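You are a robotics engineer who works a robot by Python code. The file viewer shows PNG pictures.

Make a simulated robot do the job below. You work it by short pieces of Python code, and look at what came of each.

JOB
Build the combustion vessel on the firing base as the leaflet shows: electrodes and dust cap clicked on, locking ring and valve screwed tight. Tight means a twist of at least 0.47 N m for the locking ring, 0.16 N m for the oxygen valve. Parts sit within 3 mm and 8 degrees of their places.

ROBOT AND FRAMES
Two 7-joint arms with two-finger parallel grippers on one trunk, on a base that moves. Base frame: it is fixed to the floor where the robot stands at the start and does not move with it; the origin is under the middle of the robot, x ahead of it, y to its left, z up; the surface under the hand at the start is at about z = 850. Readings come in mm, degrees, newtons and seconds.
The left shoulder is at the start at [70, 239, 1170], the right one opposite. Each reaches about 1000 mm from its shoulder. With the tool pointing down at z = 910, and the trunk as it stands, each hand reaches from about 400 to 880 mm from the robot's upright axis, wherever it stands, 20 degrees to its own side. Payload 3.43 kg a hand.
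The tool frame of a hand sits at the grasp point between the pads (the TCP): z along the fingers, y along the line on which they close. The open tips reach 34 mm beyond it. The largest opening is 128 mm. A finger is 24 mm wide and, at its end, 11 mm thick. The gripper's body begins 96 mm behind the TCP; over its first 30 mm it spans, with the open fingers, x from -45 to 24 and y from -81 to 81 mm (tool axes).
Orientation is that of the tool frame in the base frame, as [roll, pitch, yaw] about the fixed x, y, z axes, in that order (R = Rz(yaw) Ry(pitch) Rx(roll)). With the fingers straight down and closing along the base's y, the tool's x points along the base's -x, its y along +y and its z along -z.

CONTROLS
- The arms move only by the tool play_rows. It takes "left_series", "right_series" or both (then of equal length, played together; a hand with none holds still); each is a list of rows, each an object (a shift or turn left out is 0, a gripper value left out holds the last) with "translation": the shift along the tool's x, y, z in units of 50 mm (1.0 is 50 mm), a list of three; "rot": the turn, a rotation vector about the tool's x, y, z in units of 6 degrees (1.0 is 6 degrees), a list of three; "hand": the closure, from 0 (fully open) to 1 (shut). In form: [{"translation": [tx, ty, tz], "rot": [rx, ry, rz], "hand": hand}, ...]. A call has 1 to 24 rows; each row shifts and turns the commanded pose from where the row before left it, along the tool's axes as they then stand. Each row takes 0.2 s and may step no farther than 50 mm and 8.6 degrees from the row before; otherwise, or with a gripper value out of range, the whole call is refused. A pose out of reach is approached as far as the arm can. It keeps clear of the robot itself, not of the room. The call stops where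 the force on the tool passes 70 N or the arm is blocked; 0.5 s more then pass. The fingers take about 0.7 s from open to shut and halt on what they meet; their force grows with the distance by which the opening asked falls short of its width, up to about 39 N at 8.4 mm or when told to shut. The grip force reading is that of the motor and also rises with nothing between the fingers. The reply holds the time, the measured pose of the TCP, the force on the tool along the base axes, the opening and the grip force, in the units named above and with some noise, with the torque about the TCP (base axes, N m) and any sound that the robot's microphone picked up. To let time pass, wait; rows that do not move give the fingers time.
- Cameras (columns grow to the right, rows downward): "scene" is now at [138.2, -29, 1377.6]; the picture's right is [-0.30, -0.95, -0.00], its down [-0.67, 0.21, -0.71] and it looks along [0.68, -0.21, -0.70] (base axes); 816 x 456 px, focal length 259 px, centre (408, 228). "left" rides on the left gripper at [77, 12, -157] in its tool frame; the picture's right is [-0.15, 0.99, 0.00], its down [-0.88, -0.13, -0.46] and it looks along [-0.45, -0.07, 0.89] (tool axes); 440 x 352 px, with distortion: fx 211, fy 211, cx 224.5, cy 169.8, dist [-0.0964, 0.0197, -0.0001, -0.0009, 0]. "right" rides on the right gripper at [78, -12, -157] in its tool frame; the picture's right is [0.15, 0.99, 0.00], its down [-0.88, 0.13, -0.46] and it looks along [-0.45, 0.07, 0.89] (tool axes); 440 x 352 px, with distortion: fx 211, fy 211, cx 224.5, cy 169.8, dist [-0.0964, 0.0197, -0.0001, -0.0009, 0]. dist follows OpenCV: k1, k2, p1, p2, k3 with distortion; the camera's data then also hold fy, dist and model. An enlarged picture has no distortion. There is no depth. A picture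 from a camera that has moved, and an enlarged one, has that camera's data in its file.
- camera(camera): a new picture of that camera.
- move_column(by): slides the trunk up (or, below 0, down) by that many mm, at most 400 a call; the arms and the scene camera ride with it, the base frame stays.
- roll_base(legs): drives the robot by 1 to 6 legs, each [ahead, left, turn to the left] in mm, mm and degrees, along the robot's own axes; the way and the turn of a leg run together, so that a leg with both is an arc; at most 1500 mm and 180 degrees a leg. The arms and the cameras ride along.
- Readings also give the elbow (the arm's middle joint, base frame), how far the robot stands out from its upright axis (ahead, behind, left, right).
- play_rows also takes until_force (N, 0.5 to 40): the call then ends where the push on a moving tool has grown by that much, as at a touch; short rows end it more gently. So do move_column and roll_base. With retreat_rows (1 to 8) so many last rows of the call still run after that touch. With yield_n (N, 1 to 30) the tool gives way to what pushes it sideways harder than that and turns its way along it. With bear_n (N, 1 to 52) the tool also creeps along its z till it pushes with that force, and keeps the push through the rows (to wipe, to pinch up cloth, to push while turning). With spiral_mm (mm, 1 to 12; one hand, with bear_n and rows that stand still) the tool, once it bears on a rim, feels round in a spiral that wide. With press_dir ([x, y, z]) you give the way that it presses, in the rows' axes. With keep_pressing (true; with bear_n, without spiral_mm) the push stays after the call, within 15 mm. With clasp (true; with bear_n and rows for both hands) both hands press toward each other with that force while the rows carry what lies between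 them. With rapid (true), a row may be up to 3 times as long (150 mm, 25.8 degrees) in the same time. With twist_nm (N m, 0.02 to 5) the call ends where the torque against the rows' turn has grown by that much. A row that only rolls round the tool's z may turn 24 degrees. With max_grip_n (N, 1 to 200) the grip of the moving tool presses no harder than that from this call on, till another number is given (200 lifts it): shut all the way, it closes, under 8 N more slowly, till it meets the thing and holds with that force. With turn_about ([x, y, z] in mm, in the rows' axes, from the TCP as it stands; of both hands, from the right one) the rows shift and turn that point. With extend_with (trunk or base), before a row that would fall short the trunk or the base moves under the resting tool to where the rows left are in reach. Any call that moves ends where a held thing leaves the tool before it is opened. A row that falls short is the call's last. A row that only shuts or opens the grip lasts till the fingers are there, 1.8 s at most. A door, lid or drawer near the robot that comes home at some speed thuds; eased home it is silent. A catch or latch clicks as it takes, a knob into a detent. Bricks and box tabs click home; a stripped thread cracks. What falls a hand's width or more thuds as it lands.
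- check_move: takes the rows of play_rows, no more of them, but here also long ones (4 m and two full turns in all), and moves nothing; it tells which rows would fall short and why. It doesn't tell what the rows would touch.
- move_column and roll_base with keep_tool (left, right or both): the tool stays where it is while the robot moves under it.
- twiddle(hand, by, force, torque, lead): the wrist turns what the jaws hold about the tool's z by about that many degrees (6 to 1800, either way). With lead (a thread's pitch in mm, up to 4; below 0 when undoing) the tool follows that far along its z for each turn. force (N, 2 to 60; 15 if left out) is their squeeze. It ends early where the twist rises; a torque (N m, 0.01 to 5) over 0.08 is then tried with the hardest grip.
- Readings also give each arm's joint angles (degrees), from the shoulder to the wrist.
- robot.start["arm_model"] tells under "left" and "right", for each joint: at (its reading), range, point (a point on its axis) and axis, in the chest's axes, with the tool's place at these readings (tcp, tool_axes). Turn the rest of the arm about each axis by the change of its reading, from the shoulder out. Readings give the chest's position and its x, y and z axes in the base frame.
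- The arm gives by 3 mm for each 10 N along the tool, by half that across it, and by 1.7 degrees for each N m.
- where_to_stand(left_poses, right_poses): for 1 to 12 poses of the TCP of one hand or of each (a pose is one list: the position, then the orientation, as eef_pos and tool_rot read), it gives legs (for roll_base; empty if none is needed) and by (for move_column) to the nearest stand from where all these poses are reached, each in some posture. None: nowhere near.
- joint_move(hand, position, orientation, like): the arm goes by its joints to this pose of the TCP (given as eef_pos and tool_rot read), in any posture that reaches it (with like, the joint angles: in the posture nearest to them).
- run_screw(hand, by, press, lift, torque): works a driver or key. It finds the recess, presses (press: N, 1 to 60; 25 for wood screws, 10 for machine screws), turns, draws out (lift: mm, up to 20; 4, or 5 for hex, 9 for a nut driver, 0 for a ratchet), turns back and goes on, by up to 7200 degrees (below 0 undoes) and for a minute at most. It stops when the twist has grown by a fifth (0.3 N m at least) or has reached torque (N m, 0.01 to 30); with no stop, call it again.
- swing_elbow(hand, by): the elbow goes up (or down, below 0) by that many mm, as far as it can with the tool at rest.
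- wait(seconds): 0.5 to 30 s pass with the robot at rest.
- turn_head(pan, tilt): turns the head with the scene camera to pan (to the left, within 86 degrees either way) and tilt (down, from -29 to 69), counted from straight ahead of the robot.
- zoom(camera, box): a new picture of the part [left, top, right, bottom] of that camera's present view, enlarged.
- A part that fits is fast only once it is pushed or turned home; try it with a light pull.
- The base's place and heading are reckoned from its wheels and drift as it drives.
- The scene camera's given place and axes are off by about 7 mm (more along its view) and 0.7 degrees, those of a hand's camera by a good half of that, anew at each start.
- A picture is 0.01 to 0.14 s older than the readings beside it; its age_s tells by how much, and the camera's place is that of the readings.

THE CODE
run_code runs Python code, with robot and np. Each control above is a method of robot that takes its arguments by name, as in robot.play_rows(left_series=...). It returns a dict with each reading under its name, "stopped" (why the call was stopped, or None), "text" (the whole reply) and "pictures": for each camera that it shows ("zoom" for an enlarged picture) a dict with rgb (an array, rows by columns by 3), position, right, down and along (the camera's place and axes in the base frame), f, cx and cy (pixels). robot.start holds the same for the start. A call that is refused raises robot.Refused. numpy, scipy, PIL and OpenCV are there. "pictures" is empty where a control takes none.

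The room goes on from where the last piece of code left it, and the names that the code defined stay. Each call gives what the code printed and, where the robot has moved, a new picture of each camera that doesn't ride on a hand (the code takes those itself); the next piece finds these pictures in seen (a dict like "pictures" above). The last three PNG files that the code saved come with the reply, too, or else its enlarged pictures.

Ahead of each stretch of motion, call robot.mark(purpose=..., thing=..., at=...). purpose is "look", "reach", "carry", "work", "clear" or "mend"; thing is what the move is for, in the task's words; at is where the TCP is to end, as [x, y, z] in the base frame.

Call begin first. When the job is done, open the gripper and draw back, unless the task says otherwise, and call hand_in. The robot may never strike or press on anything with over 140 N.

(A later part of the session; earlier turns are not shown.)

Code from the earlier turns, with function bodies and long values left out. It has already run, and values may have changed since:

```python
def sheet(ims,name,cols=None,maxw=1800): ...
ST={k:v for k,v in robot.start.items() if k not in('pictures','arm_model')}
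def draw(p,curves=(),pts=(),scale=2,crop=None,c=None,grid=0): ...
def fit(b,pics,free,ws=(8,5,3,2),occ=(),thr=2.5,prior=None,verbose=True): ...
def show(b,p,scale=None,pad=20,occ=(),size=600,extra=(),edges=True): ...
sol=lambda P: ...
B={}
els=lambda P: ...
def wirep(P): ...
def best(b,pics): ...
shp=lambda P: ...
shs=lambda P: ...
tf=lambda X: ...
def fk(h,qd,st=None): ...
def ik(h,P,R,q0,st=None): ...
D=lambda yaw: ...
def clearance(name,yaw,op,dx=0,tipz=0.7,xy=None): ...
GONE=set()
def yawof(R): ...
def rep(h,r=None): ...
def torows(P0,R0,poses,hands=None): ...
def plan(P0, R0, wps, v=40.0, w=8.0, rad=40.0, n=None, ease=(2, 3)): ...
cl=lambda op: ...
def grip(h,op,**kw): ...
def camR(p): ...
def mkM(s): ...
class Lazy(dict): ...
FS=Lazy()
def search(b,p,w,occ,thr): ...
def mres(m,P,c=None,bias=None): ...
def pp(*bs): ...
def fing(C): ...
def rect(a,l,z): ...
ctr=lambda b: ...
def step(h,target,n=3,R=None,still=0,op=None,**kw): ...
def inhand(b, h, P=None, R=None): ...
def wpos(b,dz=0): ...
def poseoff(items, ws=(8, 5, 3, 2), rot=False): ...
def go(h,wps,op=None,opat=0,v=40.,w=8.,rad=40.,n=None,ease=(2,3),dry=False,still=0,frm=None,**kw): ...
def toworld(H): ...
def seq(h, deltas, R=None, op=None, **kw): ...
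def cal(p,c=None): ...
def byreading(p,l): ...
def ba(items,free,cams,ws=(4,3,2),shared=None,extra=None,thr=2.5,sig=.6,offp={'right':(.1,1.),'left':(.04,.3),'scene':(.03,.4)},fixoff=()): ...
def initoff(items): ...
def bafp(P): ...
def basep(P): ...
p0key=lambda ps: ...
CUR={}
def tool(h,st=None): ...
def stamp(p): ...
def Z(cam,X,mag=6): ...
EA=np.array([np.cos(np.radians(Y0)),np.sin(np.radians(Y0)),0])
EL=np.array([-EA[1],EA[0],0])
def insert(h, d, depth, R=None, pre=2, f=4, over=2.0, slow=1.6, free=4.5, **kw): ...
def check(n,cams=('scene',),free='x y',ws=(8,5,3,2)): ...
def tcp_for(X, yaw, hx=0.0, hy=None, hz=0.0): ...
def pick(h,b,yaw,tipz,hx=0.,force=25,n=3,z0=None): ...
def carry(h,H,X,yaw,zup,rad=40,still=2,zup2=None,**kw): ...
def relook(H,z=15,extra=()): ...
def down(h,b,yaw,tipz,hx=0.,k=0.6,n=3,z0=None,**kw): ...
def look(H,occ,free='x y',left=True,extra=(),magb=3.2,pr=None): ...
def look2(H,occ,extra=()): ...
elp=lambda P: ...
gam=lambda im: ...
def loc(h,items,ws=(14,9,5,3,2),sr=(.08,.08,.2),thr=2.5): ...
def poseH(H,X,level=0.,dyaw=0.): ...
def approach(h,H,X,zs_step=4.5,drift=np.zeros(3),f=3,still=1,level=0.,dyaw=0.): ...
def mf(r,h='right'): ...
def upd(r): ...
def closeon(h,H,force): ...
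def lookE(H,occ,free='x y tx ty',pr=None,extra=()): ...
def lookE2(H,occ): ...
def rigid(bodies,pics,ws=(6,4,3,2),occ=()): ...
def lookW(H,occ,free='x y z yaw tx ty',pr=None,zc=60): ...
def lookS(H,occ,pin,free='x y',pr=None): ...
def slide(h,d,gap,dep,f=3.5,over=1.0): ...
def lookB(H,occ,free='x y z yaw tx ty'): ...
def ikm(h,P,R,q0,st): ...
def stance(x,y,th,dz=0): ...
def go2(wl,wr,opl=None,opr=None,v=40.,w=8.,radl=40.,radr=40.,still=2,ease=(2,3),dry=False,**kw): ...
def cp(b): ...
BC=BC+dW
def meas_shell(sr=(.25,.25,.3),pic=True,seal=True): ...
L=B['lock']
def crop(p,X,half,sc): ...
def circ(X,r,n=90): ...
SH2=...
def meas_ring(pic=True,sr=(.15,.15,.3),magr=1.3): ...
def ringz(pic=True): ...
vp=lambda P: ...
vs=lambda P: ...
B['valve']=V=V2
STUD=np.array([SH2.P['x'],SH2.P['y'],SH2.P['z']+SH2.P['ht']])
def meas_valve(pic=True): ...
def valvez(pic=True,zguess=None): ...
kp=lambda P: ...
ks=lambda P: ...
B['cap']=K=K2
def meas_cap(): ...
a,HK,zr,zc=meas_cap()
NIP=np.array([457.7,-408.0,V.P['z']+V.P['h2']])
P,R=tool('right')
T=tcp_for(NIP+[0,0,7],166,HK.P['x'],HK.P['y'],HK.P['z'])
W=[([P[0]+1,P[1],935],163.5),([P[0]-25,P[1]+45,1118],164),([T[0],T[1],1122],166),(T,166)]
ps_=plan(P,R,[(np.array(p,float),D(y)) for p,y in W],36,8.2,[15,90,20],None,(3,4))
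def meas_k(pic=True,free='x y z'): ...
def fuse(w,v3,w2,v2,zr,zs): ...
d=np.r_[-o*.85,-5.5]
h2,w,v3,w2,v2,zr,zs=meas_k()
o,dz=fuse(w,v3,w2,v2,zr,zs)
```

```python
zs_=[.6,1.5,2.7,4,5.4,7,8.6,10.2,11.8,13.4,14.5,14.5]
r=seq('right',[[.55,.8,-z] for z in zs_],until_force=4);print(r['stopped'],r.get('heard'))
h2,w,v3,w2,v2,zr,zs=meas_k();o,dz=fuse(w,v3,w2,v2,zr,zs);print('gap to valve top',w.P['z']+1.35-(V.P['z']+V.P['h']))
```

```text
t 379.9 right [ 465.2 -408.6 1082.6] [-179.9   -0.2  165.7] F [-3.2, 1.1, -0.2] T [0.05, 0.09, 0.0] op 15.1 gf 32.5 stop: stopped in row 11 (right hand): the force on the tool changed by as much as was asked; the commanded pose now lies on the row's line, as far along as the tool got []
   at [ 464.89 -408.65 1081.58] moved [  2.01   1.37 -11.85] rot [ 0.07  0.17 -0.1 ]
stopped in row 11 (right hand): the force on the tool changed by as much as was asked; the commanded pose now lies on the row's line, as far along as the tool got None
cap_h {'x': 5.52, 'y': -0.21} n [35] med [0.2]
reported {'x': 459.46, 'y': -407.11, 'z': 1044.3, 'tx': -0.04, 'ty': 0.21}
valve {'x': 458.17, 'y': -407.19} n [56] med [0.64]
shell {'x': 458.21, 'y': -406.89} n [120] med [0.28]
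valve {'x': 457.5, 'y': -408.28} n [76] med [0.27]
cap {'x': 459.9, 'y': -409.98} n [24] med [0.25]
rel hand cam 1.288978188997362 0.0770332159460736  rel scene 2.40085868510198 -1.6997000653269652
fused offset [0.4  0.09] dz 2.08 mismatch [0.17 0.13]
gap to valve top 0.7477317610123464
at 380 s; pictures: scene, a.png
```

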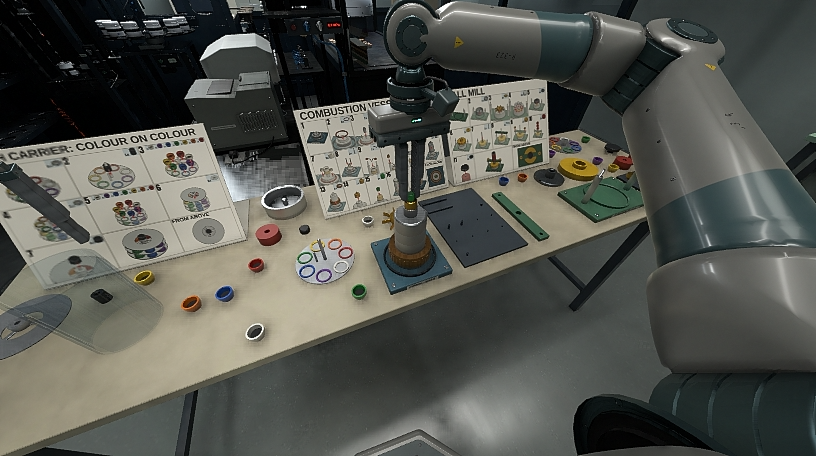

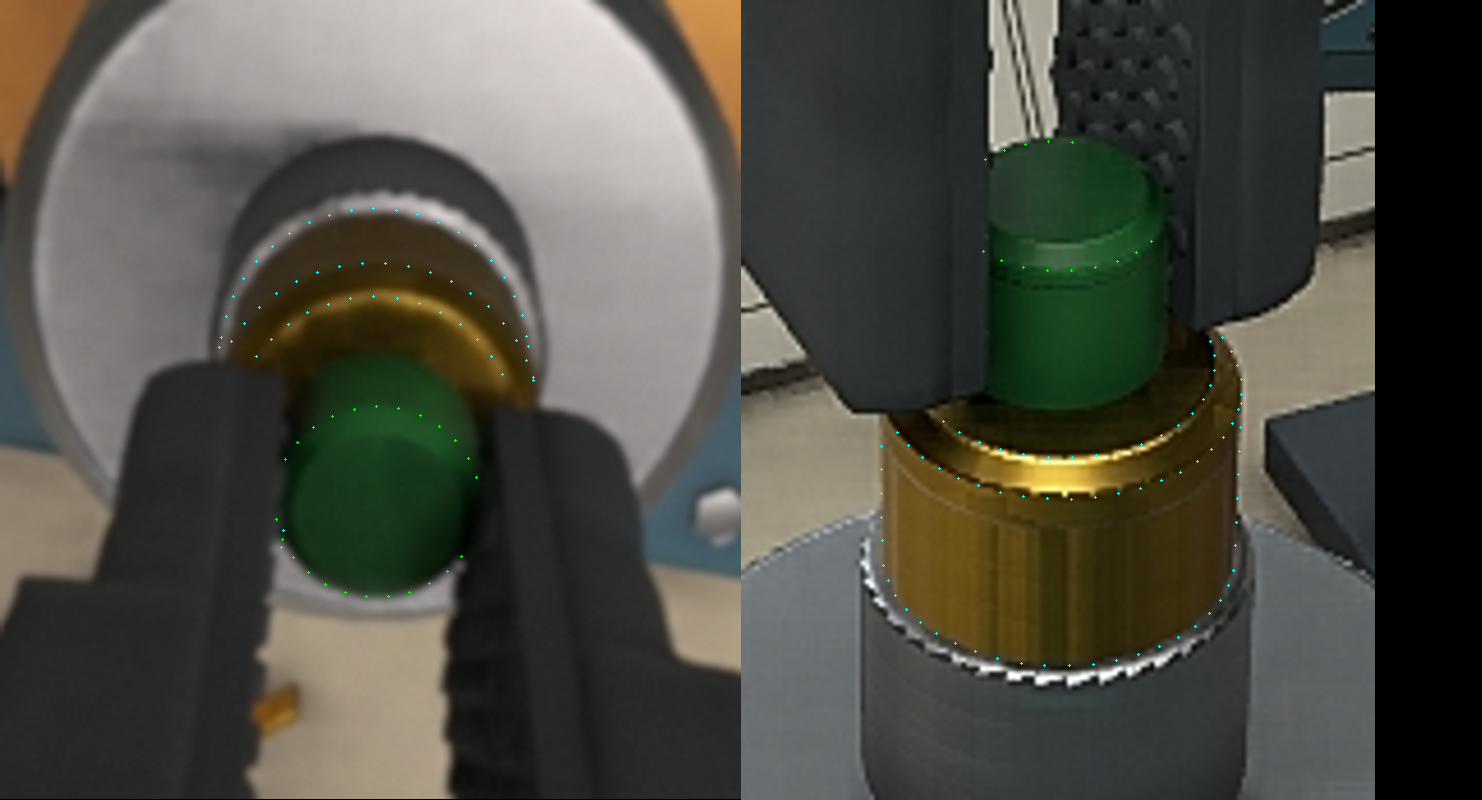

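```python
robot.mark(purpose='work',thing='dust cap',at=[464,-409,1080])
zs_=[.5,1.5,2.7,3.9,5.1,6.3,7.5,8.7,8.7,8.7]
r=seq('right',[[-.7,.15,-z] for z in zs_],until_force=22);print(r['text'][-900:])
h2,w,v3,w2,v2,zr,zs=meas_k();o,dz=fuse(w,v3,w2,v2,zr,zs);print('gap to valve top',w.P['z']+dz-(V.P['z']+V.P['h']))
```

```text
t 382.1 right [ 463.1 -408.9 1081.3] [-179.9    0.2  166.2] F [-1.4, -2.0, 17.6] T [0.02, 0.17, 0.0] op 15.1 gf 32.9 stop: None [('heard', 'snap')]
   at [ 463.72 -408.12 1081.09] moved [-1.17  0.52 -0.49] rot [-0.13 -0.38  0.47]
7, -0.34, -0.04]
left_torque: [0.01, -0.01, -0.03]
left_opening: 127.6
left_gripper_force: 0.1
left_joint angles: [110.2, 66.2, -92.1, 100.3, -78.9, 104.4, -123.0]
left_elbow: [484.4, 410.7, 1240.5]
right_eef_pos: [463.1, -408.9, 1081.3]
right_tool_rot: [-179.9, 0.2, 166.2]
right_wrist_force: [-1.4, -2.0, 17.6]
right_mean force: [-0.75, -1.42, 17.02]
right_torque: [0.02, 0.17, 0.0]
right_opening: 15.1
right_gripper_force: 32.9
right_joint angles: [106.9, 36.5, -89.4, 110.3, -73.9, 95.1, -113.2]
right_elbow: [230.5, -659.7, 1278.4]
right joints allow a turn about the tool's z of: [310.0, -60.0]
trunk travel left (down, up): [-653.0, 287.0]
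robot x, y, heading: [14.2, -66.0, -21.5]
stands out: [601.0, 299.0, 693.0, 534.0]
chest position: [19.8, -68.2, 1172.4]
chest axes: [[0.9301, -0.3672, -0.0024], [0.3672, 0.9301, -0.0011], [0.0027, 0.0001, 1.0]]
head pan, tilt: [-17.4, 44.4]
heard: snap
cap_h {'x': 5.5, 'y': -0.2} n [35] med [0.17]
reported {'x': 458.54, 'y': -406.73, 'z': 1043.77, 'tx': -0.17, 'ty': -0.16}
valve {'x': 458.2, 'y': -406.6} n [57] med [0.63]
shell {'x': 458.04, 'y': -406.68} n [119] med [0.22]
valve {'x': 457.52, 'y': -408.18} n [70] med [0.37]
cap {'x': 458.66, 'y': -409.18} n [24] med [0.15]
rel hand cam 0.3356128387587205 -0.13360086627295686  rel scene 1.139371624353032 -1.0054870413159165
fused offset [-0.09 -0.06] dz 1.18 mismatch [-0.09 -0.07]
gap to valve top 0.05330705083065368
at 382 s; pictures: scene, a.png
```

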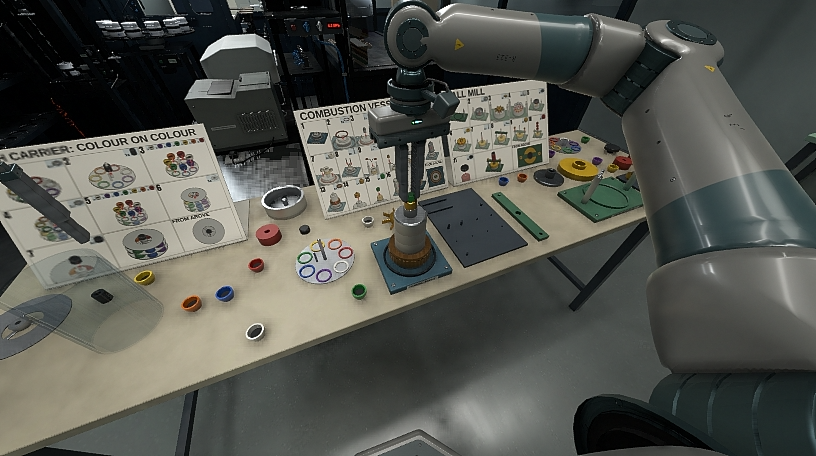

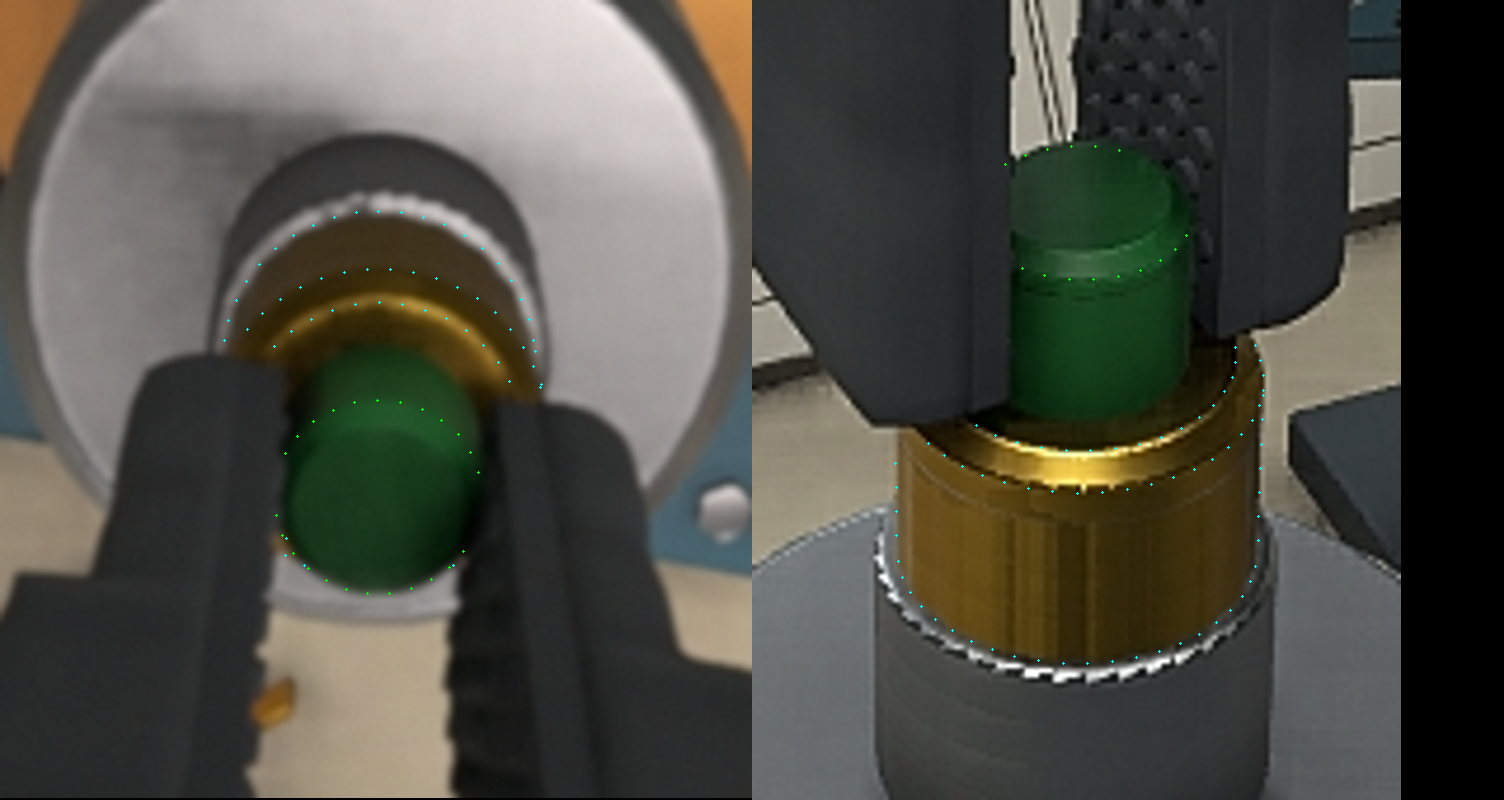

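```python
r=seq('right',[[0,.1,z] for z in [2.5,5,6.8,7.8,8.3,8.3,8.3,8.3]]);print(r.get('heard'),mf(r))
h2,w,v3,w2,v2,zr,zs=meas_k();o,dz=fuse(w,v3,w2,v2,zr,zs);print('gap to valve top',w.P['z']+dz-(V.P['z']+V.P['h']))
```

```text
t 383.8 right [ 463.2 -408.9 1081.3] [-179.9    0.1  166.3] F [0.1, -0.1, -0.6] T [0.0, 0.02, 0.0] op 15.1 gf 32.4 stop: None []
   at [ 463.83 -408.12 1081.07] moved [ 0.11  0.   -0.02] rot [0.04 0.1  0.07]
None [0.19, -0.4, -0.39]
cap_h {'x': 5.5, 'y': -0.22} n [36] med [0.19]
reported {'x': 458.58, 'y': -406.68, 'z': 1043.76, 'tx': -0.13, 'ty': -0.06}
valve {'x': 458.25, 'y': -406.6} n [57] med [0.57]
shell {'x': 458.11, 'y': -406.65} n [120] med [0.21]
valve {'x': 457.53, 'y': -408.3} n [71] med [0.34]
cap {'x': 458.64, 'y': -409.33} n [23] med [0.35]
rel hand cam 0.3261066618520658 -0.08495386070472932  rel scene 1.105876639284702 -1.032643815467111
fused offset [-0.14 -0.03] dz 1.23 mismatch [-0.04 -0.03]
gap to valve top 0.08731508112282427
at 384 s; pictures: scene, a.png
```

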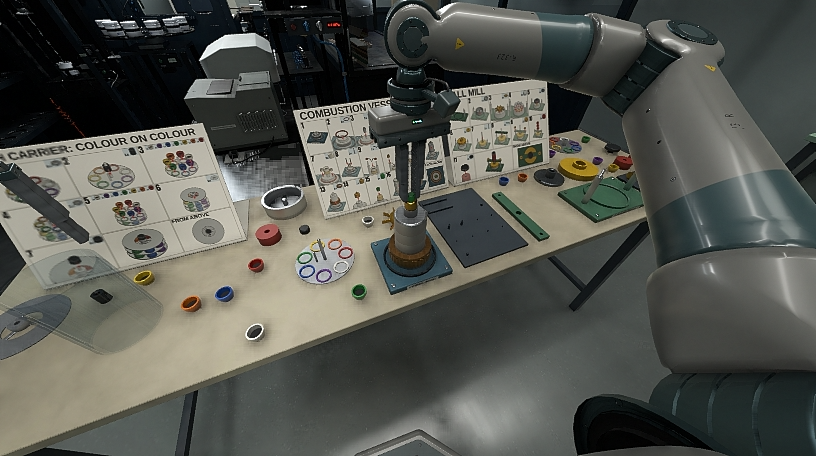

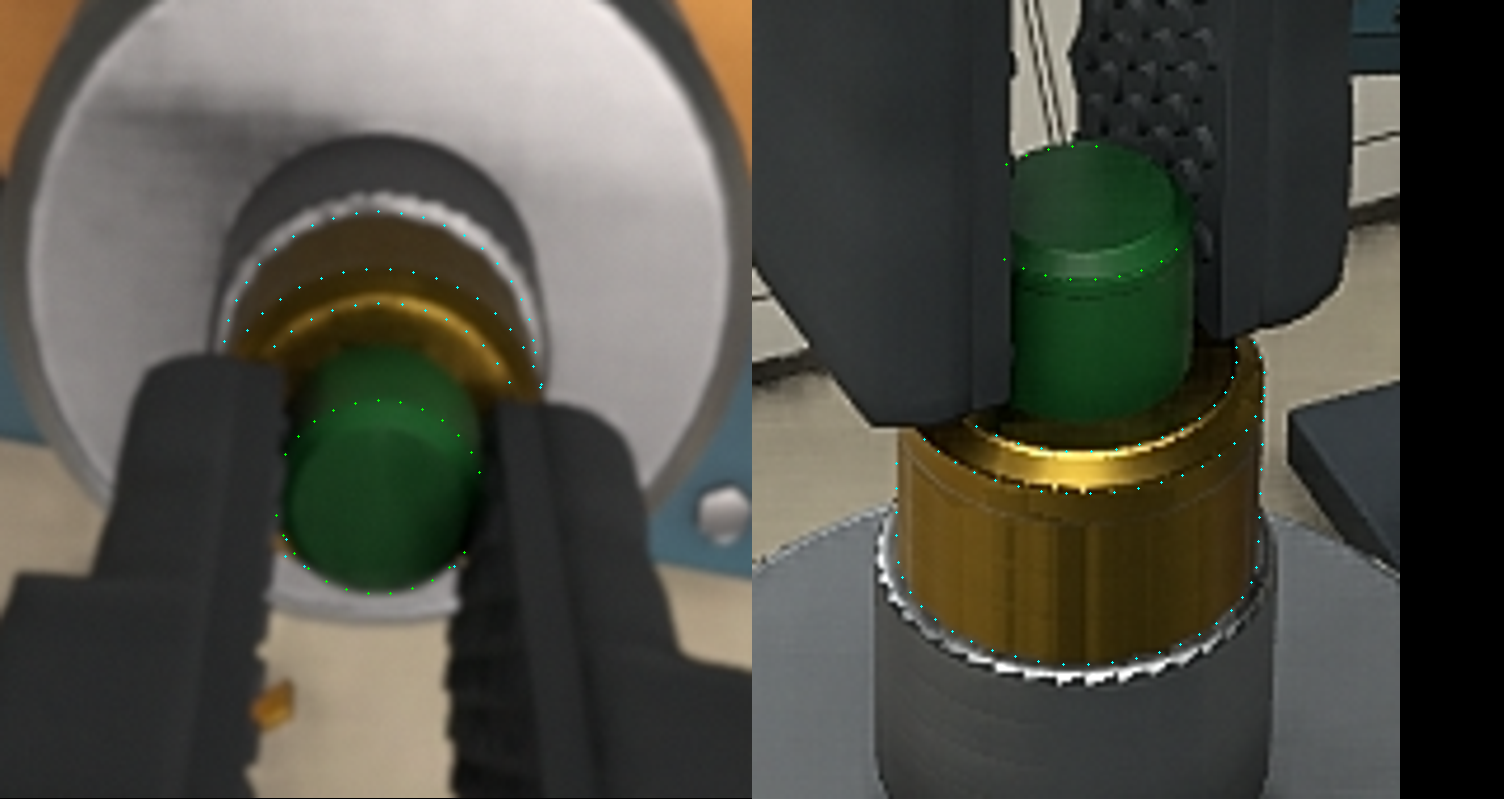

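```python
r=seq('right',[[0,0,z] for z in [.7,1.3,1.3,1.3,1.3]]);print(r.get('heard'),mf(r))
h2,w,v3,w2,v2,zr,zs=meas_k(pic=False);o,dz=fuse(w,v3,w2,v2,zr,zs);print('gap to valve top',w.P['z']+dz-(V.P['z']+V.P['h']))
S_=B['shield'];print(S_.prims(S_.P))
cS,ps=check('shield');zl=Z('left',ctr(S_)+[0,0,40],mag=1.0);pl=FS['left']
sheet([show([cS],ps[0],size=800),draw(pl,[circ([S_.P['x'],S_.P['y'],S_.P['z']+S_.P['h']],S_.P['r']),circ([S_.P['x'],S_.P['y'],S_.P['z']],S_.P['r'])],scale=2)],'a.png')
```

```text
t 385.2 right [ 465.2 -409.9 1084.5] [-179.9    0.2  166.3] F [0.1, 1.2, 0.0] T [0.01, 0.0, 0.0] op 15.1 gf 32.9 stop: None [('heard', 'pop')]
   at [ 464.64 -408.86 1084.05] moved [ 0.81 -0.74  2.98] rot [-0.03 -0.07  0.04]
pop [0.76, 0.5, -2.2]
cap_h {'x': 5.54, 'y': -0.26} n [35] med [0.21]
reported {'x': 459.41, 'y': -407.4, 'z': 1046.73, 'tx': -0.16, 'ty': -0.13}
valve {'x': 459.34, 'y': -407.91} n [56] med [0.51]
shell {'x': 459.28, 'y': -407.67} n [118] med [0.26]
valve {'x': 457.43, 'y': -408.12} n [81] med [0.37]
cap {'x': 458.3, 'y': -408.95} n [26] med [0.3]
rel hand cam 0.06427957121644567 0.5071383221466021  rel scene 0.8721064628114732 -0.829789341120545
fused offset [-0.61  0.51] dz 1.54 mismatch [0.14 0.1 ]
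gap to valve top 3.362664442706773
[('c', 59.832244805604496, 169.8568605236387, 95, 265), ('c', 55.828648705967524, 169.8568605236387, -85, 85), ('c', 59.832244805604496, 0, -85, 85), ('c', 55.828648705967524, 0, 95, 265), ('s', 59.832244805604496, 0, 59.832244805604496, 169.8568605236387)]
shield {'x': 690.67, 'y': 154.89} n [135] med [0.41]
   shift [-0.44 -0.26]
at 385 s; pictures: scene, a.png
```

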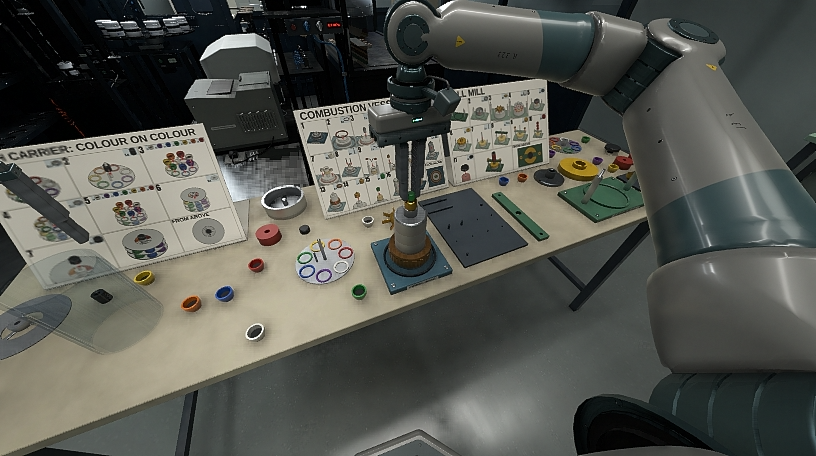

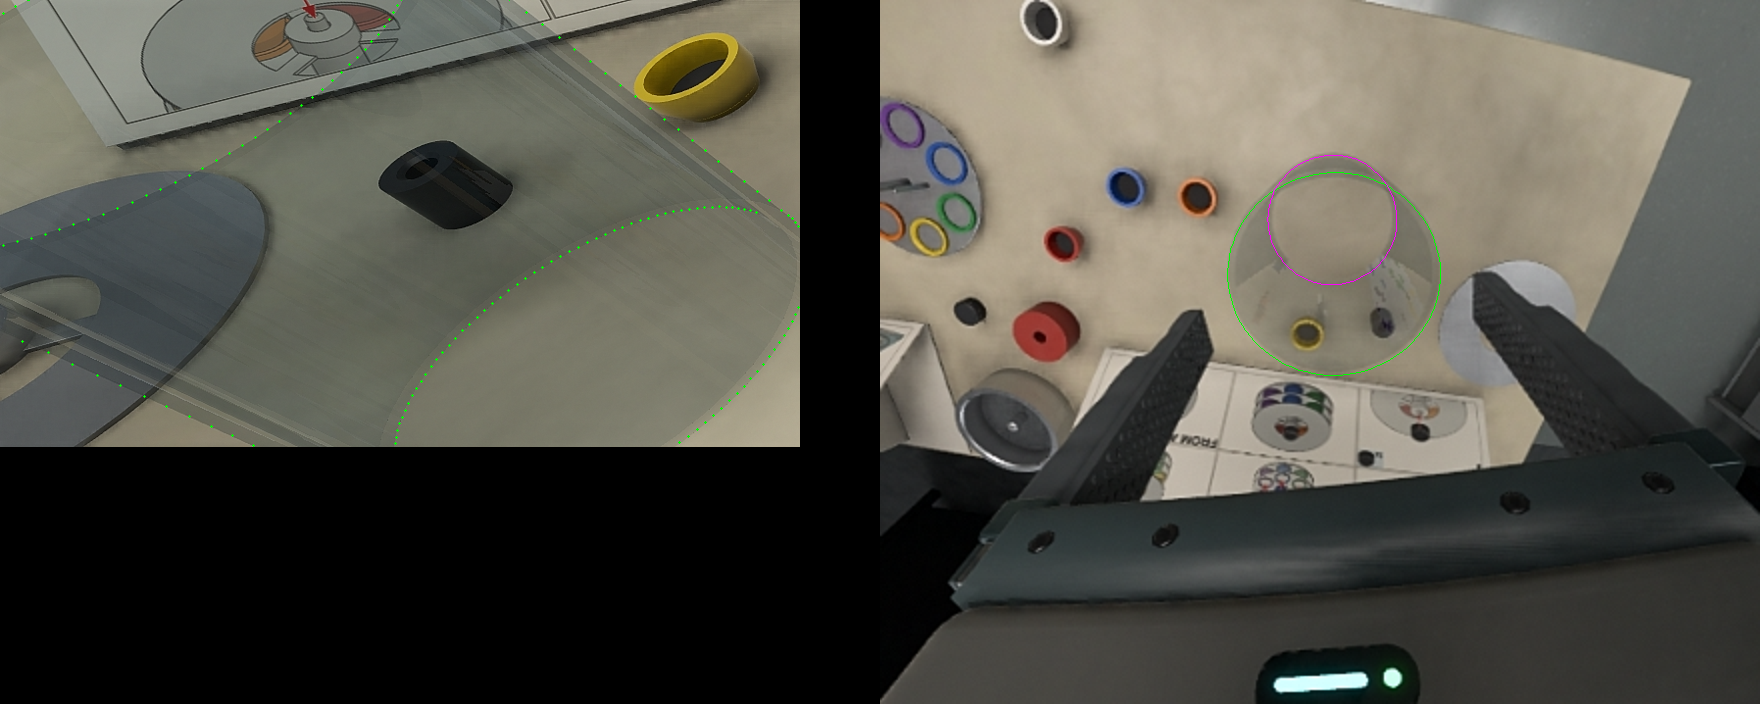

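```python
robot.mark(purpose='mend',thing='dust cap',at=[464,-409,1080])
r=seq('right',[[.3,-.3,z] for z in [2,5,7.5,8,8]]);print(r.get('heard'))
h2,w,v3,w2,v2,zr,zs=meas_k();o,dz=fuse(w,v3,w2,v2,zr,zs);print('gap to nipple top',w.P['z']+dz-NIP[2])
```

```text
t 386.4 right [ 463.1 -409.1 1090.7] [-179.9    0.1  166.3] F [0.8, 0.8, -0.3] T [-0.01, 0.0, 0.0] op 15.1 gf 32.4 stop: None []
   at [ 463.48 -408.16 1090.61] moved [-1.16  0.7   6.57] rot [ 0.05  0.03 -0.01]
None
cap_h {'x': 5.56, 'y': -0.27} n [36] med [0.26]
reported {'x': 458.21, 'y': -406.65, 'z': 1053.3, 'tx': -0.1, 'ty': -0.1}
valve {'x': 457.95, 'y': -406.79} n [56] med [0.55]
shell {'x': 457.8, 'y': -406.82} n [122] med [0.24]
valve {'x': 457.61, 'y': -408.28} n [104] med [0.49]
cap {'x': 458.5, 'y': -409.04} n [26] med [0.34]
rel hand cam 0.25560053271601646 0.1329839644098456  rel scene 0.8976602499510591 -0.7621672821805419
fused offset [-0.18  0.16] dz 1.06 mismatch [0.03 0.02]
gap to nipple top -0.5384249678429569
at 386 s; pictures: scene, a.png
```

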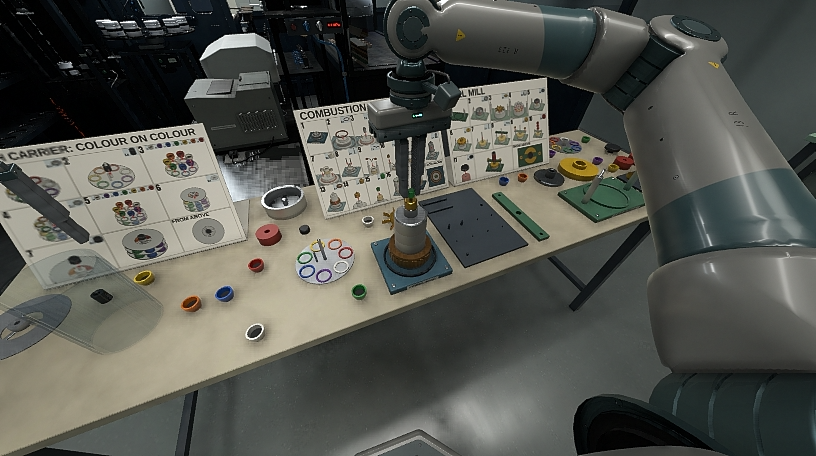

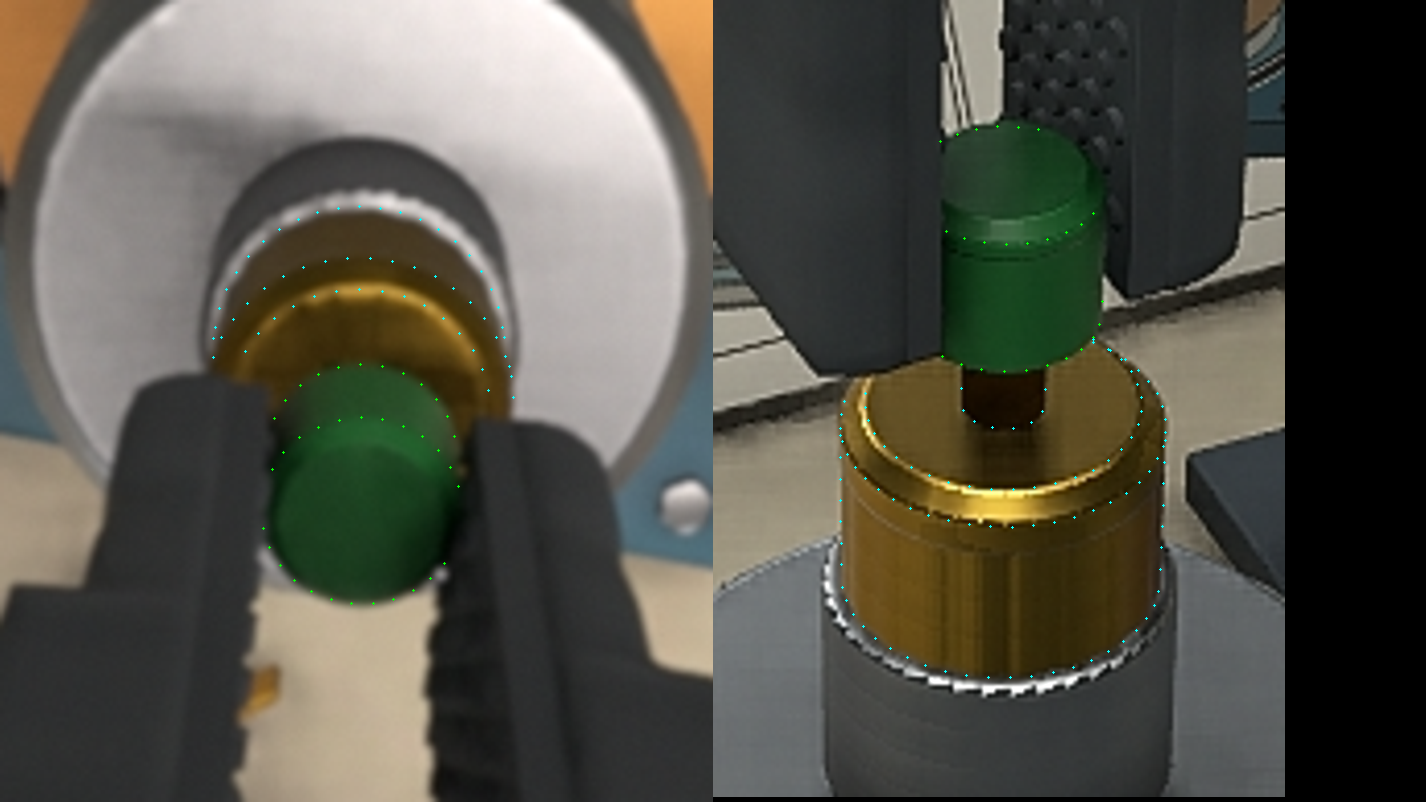

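```python
zs_=[1,2.6,4.4,6.2,8,9.5,10.8,12,13.2,14.4,15.6,16.8,18,19.2,20.4,20.4]
r=seq('right',[[-.3*min(z/6,1),0,-z] for z in zs_],until_force=18);print(r.get('heard'),mf(r),r['stopped'])
h2,w,v3,w2,v2,zr,zs=meas_k();o,dz=fuse(w,v3,w2,v2,zr,zs);print('gap to valve top',w.P['z']+dz-(V.P['z']+V.P['h']))
```

```text
t 389.9 right [ 463.6 -410.1 1081.4] [-179.9    0.1  166.3] F [-0.7, -1.2, 1.1] T [0.01, 0.01, 0.02] op 15.1 gf 32.8 stop: stopped in row 15 (right hand): the force on the tool changed by as much as was asked; the commanded pose now lies on the row's line, as far along as the tool got [('heard', 'snap')]
   at [ 464.05 -410.05 1080.93] moved [ 0.57 -1.89 -9.68] rot [-0.03  0.06 -0.04]
snap None stopped in row 15 (right hand): the force on the tool changed by as much as was asked; the commanded pose now lies on the row's line, as far along as the tool got
cap_h {'x': 5.49, 'y': -0.22} n [35] med [0.18]
reported {'x': 458.79, 'y': -408.62, 'z': 1043.62, 'tx': -0.14, 'ty': -0.03}
valve {'x': 458.46, 'y': -408.36} n [57] med [0.58]
shell {'x': 458.33, 'y': -408.61} n [126] med [0.27]
valve {'x': 457.6, 'y': -408.39} n [71] med [0.36]
cap {'x': 458.85, 'y': -409.68} n [30] med [0.24]
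rel hand cam 0.33091869408144703 -0.2625746543272953  rel scene 1.2483974900957833 -1.2977619448619748
fused offset [-0.17 -0.18] dz 1.38 mismatch [-0.08 -0.06]
gap to valve top 0.09569446518503355
at 390 s; pictures: scene, a.png
```

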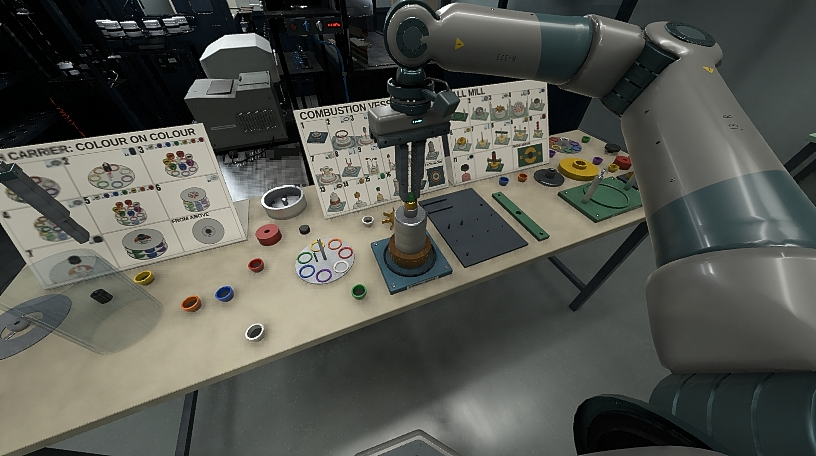

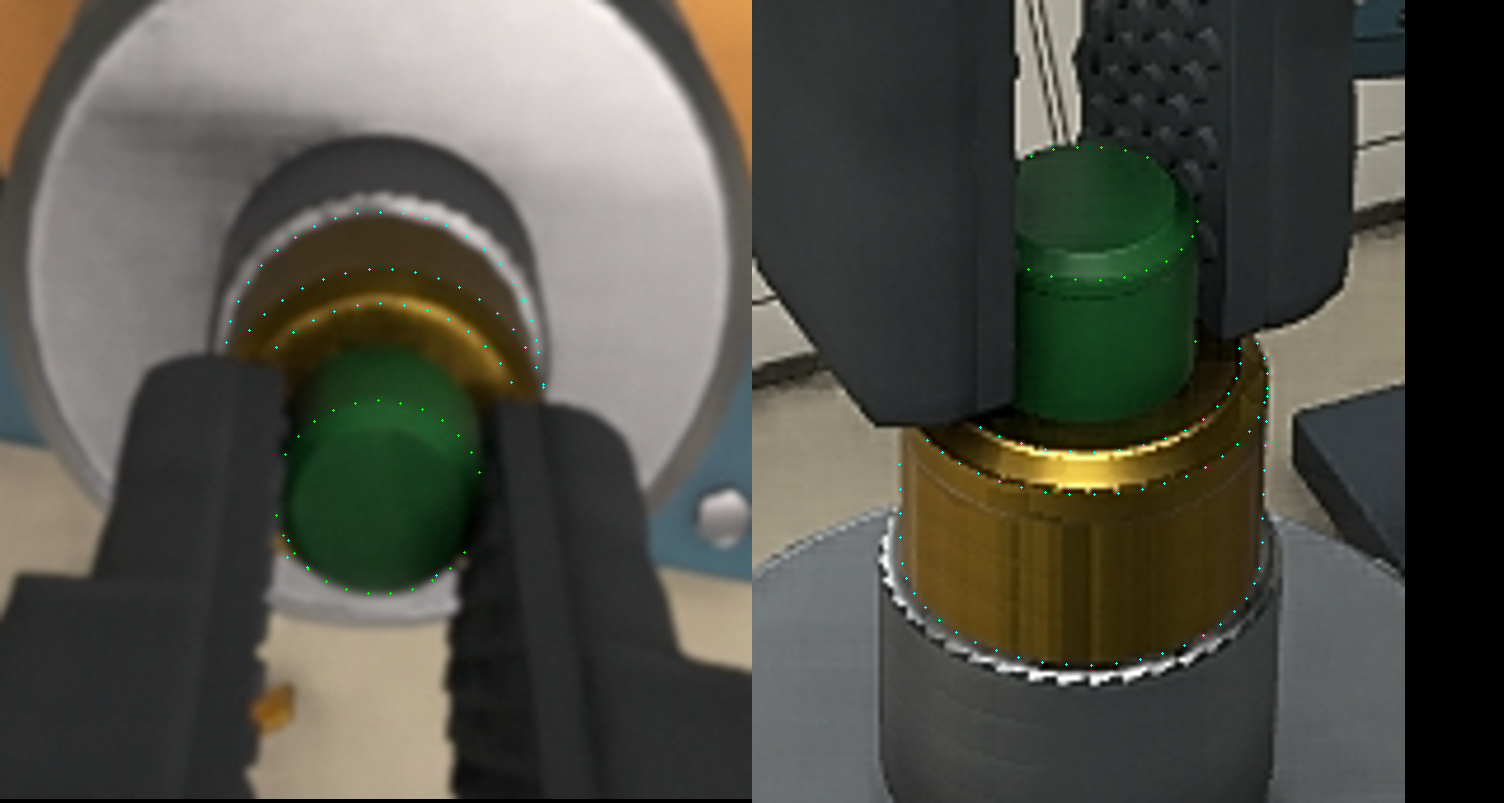

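```python
robot.mark(purpose='work',thing='dust cap',at=[464,-409,1081])
r=seq('right',[[0,-.1,z] for z in [.5,.9,.9,.9,.9]]);print(r.get('heard'),mf(r))
h2,w,v3,w2,v2,zr,zs=meas_k(pic=False);o,dz=fuse(w,v3,w2,v2,zr,zs);print('gap to valve top',w.P['z']+dz-(V.P['z']+V.P['h']))
zl=Z('left',ctr(S_)+[0,0,30],mag=2.2);zS=Z('scene',ctr(S_),mag=2.2)
a=cp(S_);fit(a,[zl],'x y',ws=(7,4,3,2),thr=1.5);b=cp(S_);fit(b,[zS],'x y',ws=(5,3,2),thr=1.5);print(inhand(a,'left').P,tool('left')[0])
sheet([show([a],zl,size=800),show([b],zS,size=800)],'a.png')
```

```text
t 391.0 right [ 463.6 -410.1 1081.4] [-179.9    0.1  166.3] F [0.2, -0.9, -0.5] T [-0.02, -0.03, -0.02] op 15.1 gf 32.8 stop: None []
   at [ 464.08 -410.08 1080.9 ] moved [ 0.03 -0.04 -0.03] rot [ 0.   -0.01  0.  ]
None [-0.1, -0.99, -0.87]
cap_h {'x': 5.49, 'y': -0.21} n [35] med [0.18]
reported {'x': 458.83, 'y': -408.66, 'z': 1043.58, 'tx': -0.13, 'ty': -0.05}
valve {'x': 458.48, 'y': -408.46} n [57] med [0.64]
shell {'x': 458.28, 'y': -408.61} n [118] med [0.23]
valve {'x': 457.53, 'y': -408.28} n [71] med [0.35]
cap {'x': 458.8, 'y': -409.61} n [30] med [0.21]
rel hand cam 0.350872504480094 -0.2066924377670034  rel scene 1.26663804621586 -1.333445378079773
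fused offset [-0.2  -0.14] dz 1.45 mismatch [-0.04 -0.03]
gap to valve top 0.13458181996543317
shield {'x': 690.3, 'y': 155.2} n [150] med [0.15]
shield {'x': 691.36, 'y': 155.16} n [124] med [0.3]
{'tx': 0.0, 'ty': 0.0, 'yaw': np.float64(179.82573476091034), 'x': np.float64(3.1706852074198597), 'y': np.float64(0.9113189555324285), 'z': np.float64(-243.58799481597276), 'r': 59.832244805604496, 'ri': 55.828648705967524, 'h': 169.8568605236387} [ 693.52  156.49 1093.86]
at 391 s; pictures: scene, a.png
```

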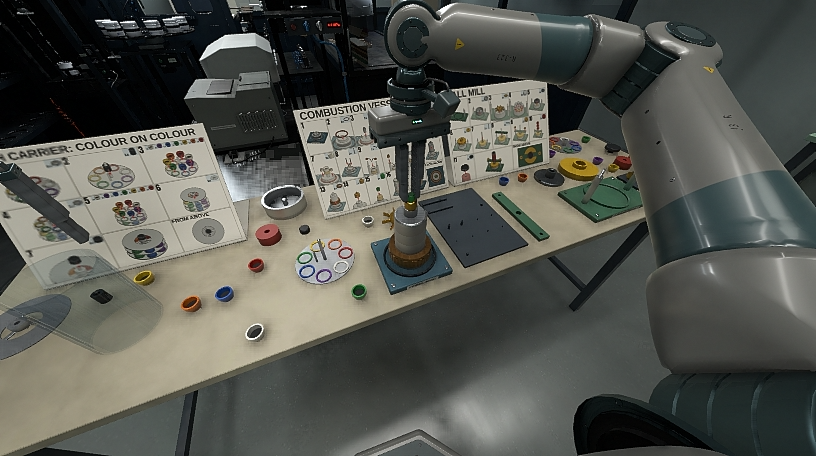

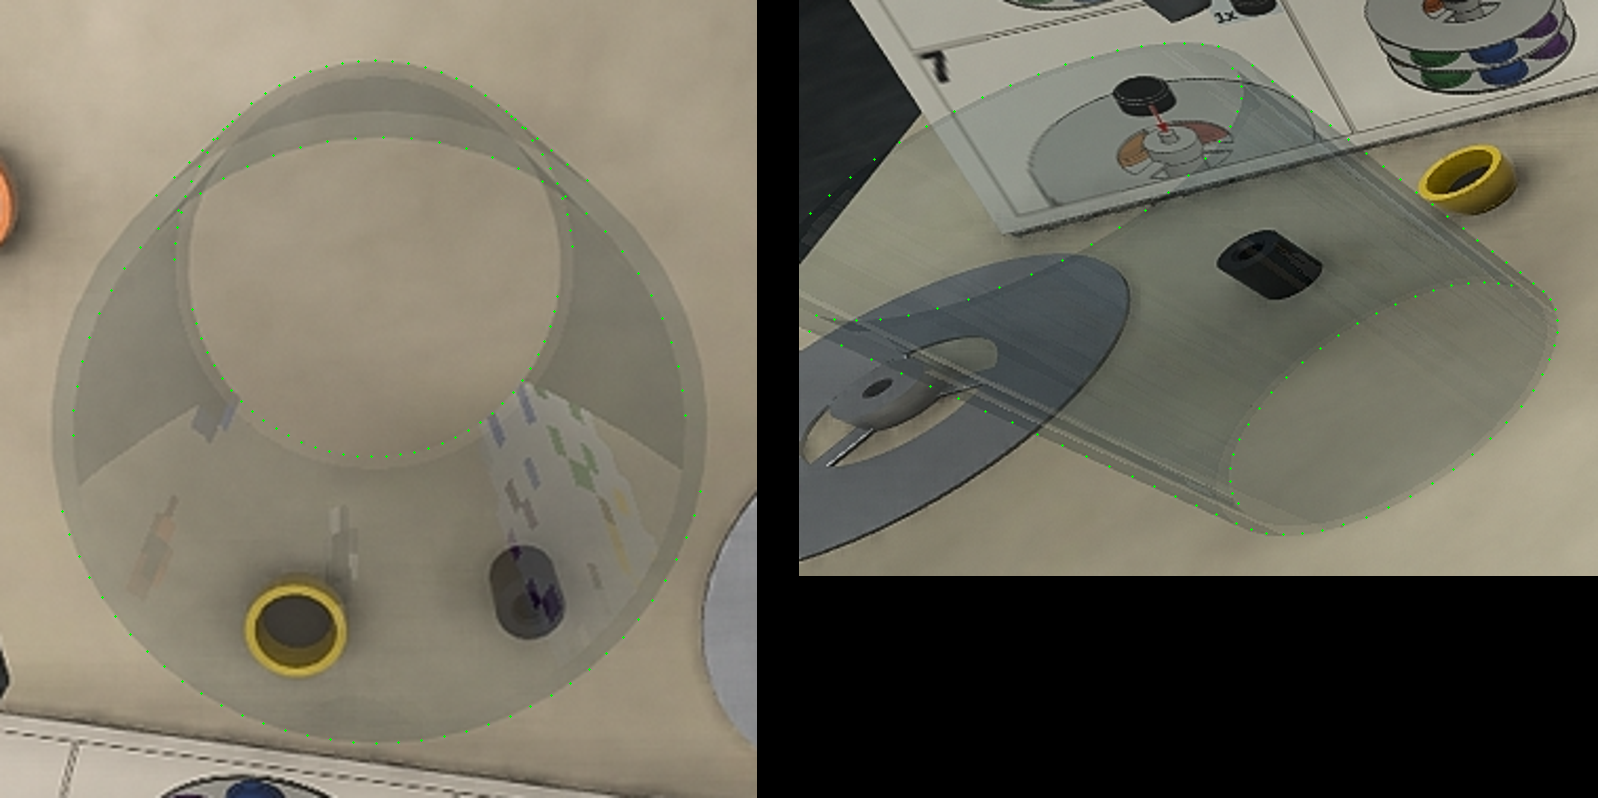

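```python
S_.P.update(x=(a.P['x']*2+b.P['x'])/3,y=a.P['y'])
K.P.update(x=457.7,y=-408.0,z=V.P['z']+V.P['h'])
Pl,Rl=tool('left');zg=974.;hz=zg-S_.P['z'];print(hz)
Tg=np.array([a.P['x'],a.P['y'],zg])
WP=[(Tg,180),([Tg[0]-3,Tg[1]-5,1090],180),([600,-120,1205],160),([BC[0],BC[1],1205],140),([BC[0],BC[1],867.5+hz],140)]
poses=plan(Pl,Rl,[(np.array(p,float),D(y)) for p,y in WP],70,16,[1,60,100,30],None,(1,1));print(len(poses))
print(robot.check_move(left_series=torows(Pl,Rl,poses))['text'])
Pr,Rr=tool('right');PARK=np.r_[BC[:2]-10*EA[:2]-270*EL[:2],1135]
WR=[([Pr[0],Pr[1],1135],166),(PARK,160)]
go('right',WR,rad=[22],v=34,dry=True);print(PARK)
```

```text
123.72063723540407
16
left hand would fall short: row 11, 12, 13, 14, 15, 16 (row 11: the arm would meet the other arm; short by 13.0 mm and 1.0 degrees; the last pose is in reach with the trunk moved by 250.0 mm; with extend_with the robot looks for a place from which the rows are in reach)
12 rows every row is in reach
[ 370.57 -663.59 1135.  ]
at 391 s; pictures: scene
```

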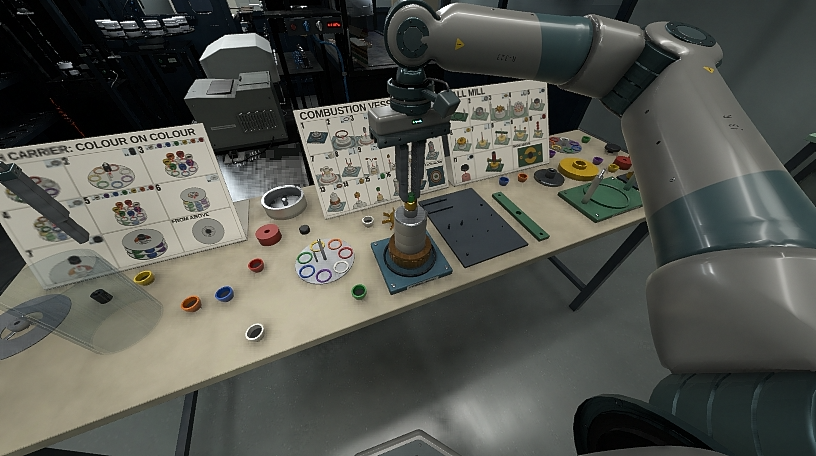

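```python
robot.mark(purpose='clear',thing='dust cap',at=[float(x) for x in PARK])
grip('right',30);print(ST.get('heard'))
if ST['right_opening']>25:
    robot.mark(purpose='reach',thing='shield',at=[690,155,974])
    r=go2([([a.P['x']+.4,a.P['y']+.2,1060.5],180)],WR,opl={},opr={2:60},radr=22,v=34,ease=(2,3),still=1);print(r.get('heard'))
zl=Z('left',ctr(S_)+[0,0,40],mag=1.8);zS=Z('scene',ctr(S_),mag=2.2)
a=cp(S_);fit(a,[zl],'x y',ws=(7,4,3,2),thr=1.5);HD=inhand(a,'left');print(HD.P,tool('left')[0])
zs=Z('scene',STUD+[0,0,5],mag=6);v=cp(V);fit(v,[zs],'x y',ws=(4,3,2),occ=[v,K]);k2=cp(K);k2.P.update(x=v.P['x'],y=v.P['y']);fit(k2,[zs],'z',ws=(4,3,2),occ=[k2]);print('cap gap',k2.P['z']-V.P['z']-V.P['h'])
sheet([show([a],zl,size=800),show([v,k2],zs,size=800,occ=[v,k2])],'a.png')
```

```text
t 391.7 right [ 462.3 -409.4 1081.4] [-179.8    0.1  166.3] F [0.3, 0.4, -0.4] T [-0.01, 0.05, -0.02] op 29.5 gf 0.1 stop: None []
None
t 395.4 left [ 690.8  155.6 1060.4] [-180.     0.  -179.9] F [-0.5, 0.9, -0.6] T [0.02, 0.02, -0.02] op 127.6 gf 0.1 stop: None []
   err [-0.7  -0.77  0.28]
t 395.4 right [ 370.1 -666.  1132.3] [180.    0.1 160. ] F [-0.2, -0.1, -0.8] T [-0.01, 0.0, 0.01] op 60.2 gf 0.1 stop: None []
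   err [-0.12 -1.66 -2.74]
None
shield {'x': 690.19, 'y': 155.06} n [130] med [0.19]
{'tx': 0.0, 'ty': 0.0, 'yaw': np.float64(179.92782878648637), 'x': np.float64(-0.307095084037496), 'y': np.float64(-0.4593867002451469), 'z': np.float64(-210.50542966609967), 'r': 59.832244805604496, 'ri': 55.828648705967524, 'h': 169.8568605236387} [ 690.    154.63 1060.78]
valve {'x': 457.7, 'y': -408.26} n [104] med [0.32]
cap {'z': 1044.84} n [51] med [0.24]
cap gap -0.057900845020277814
at 395 s; pictures: scene, a.png
```

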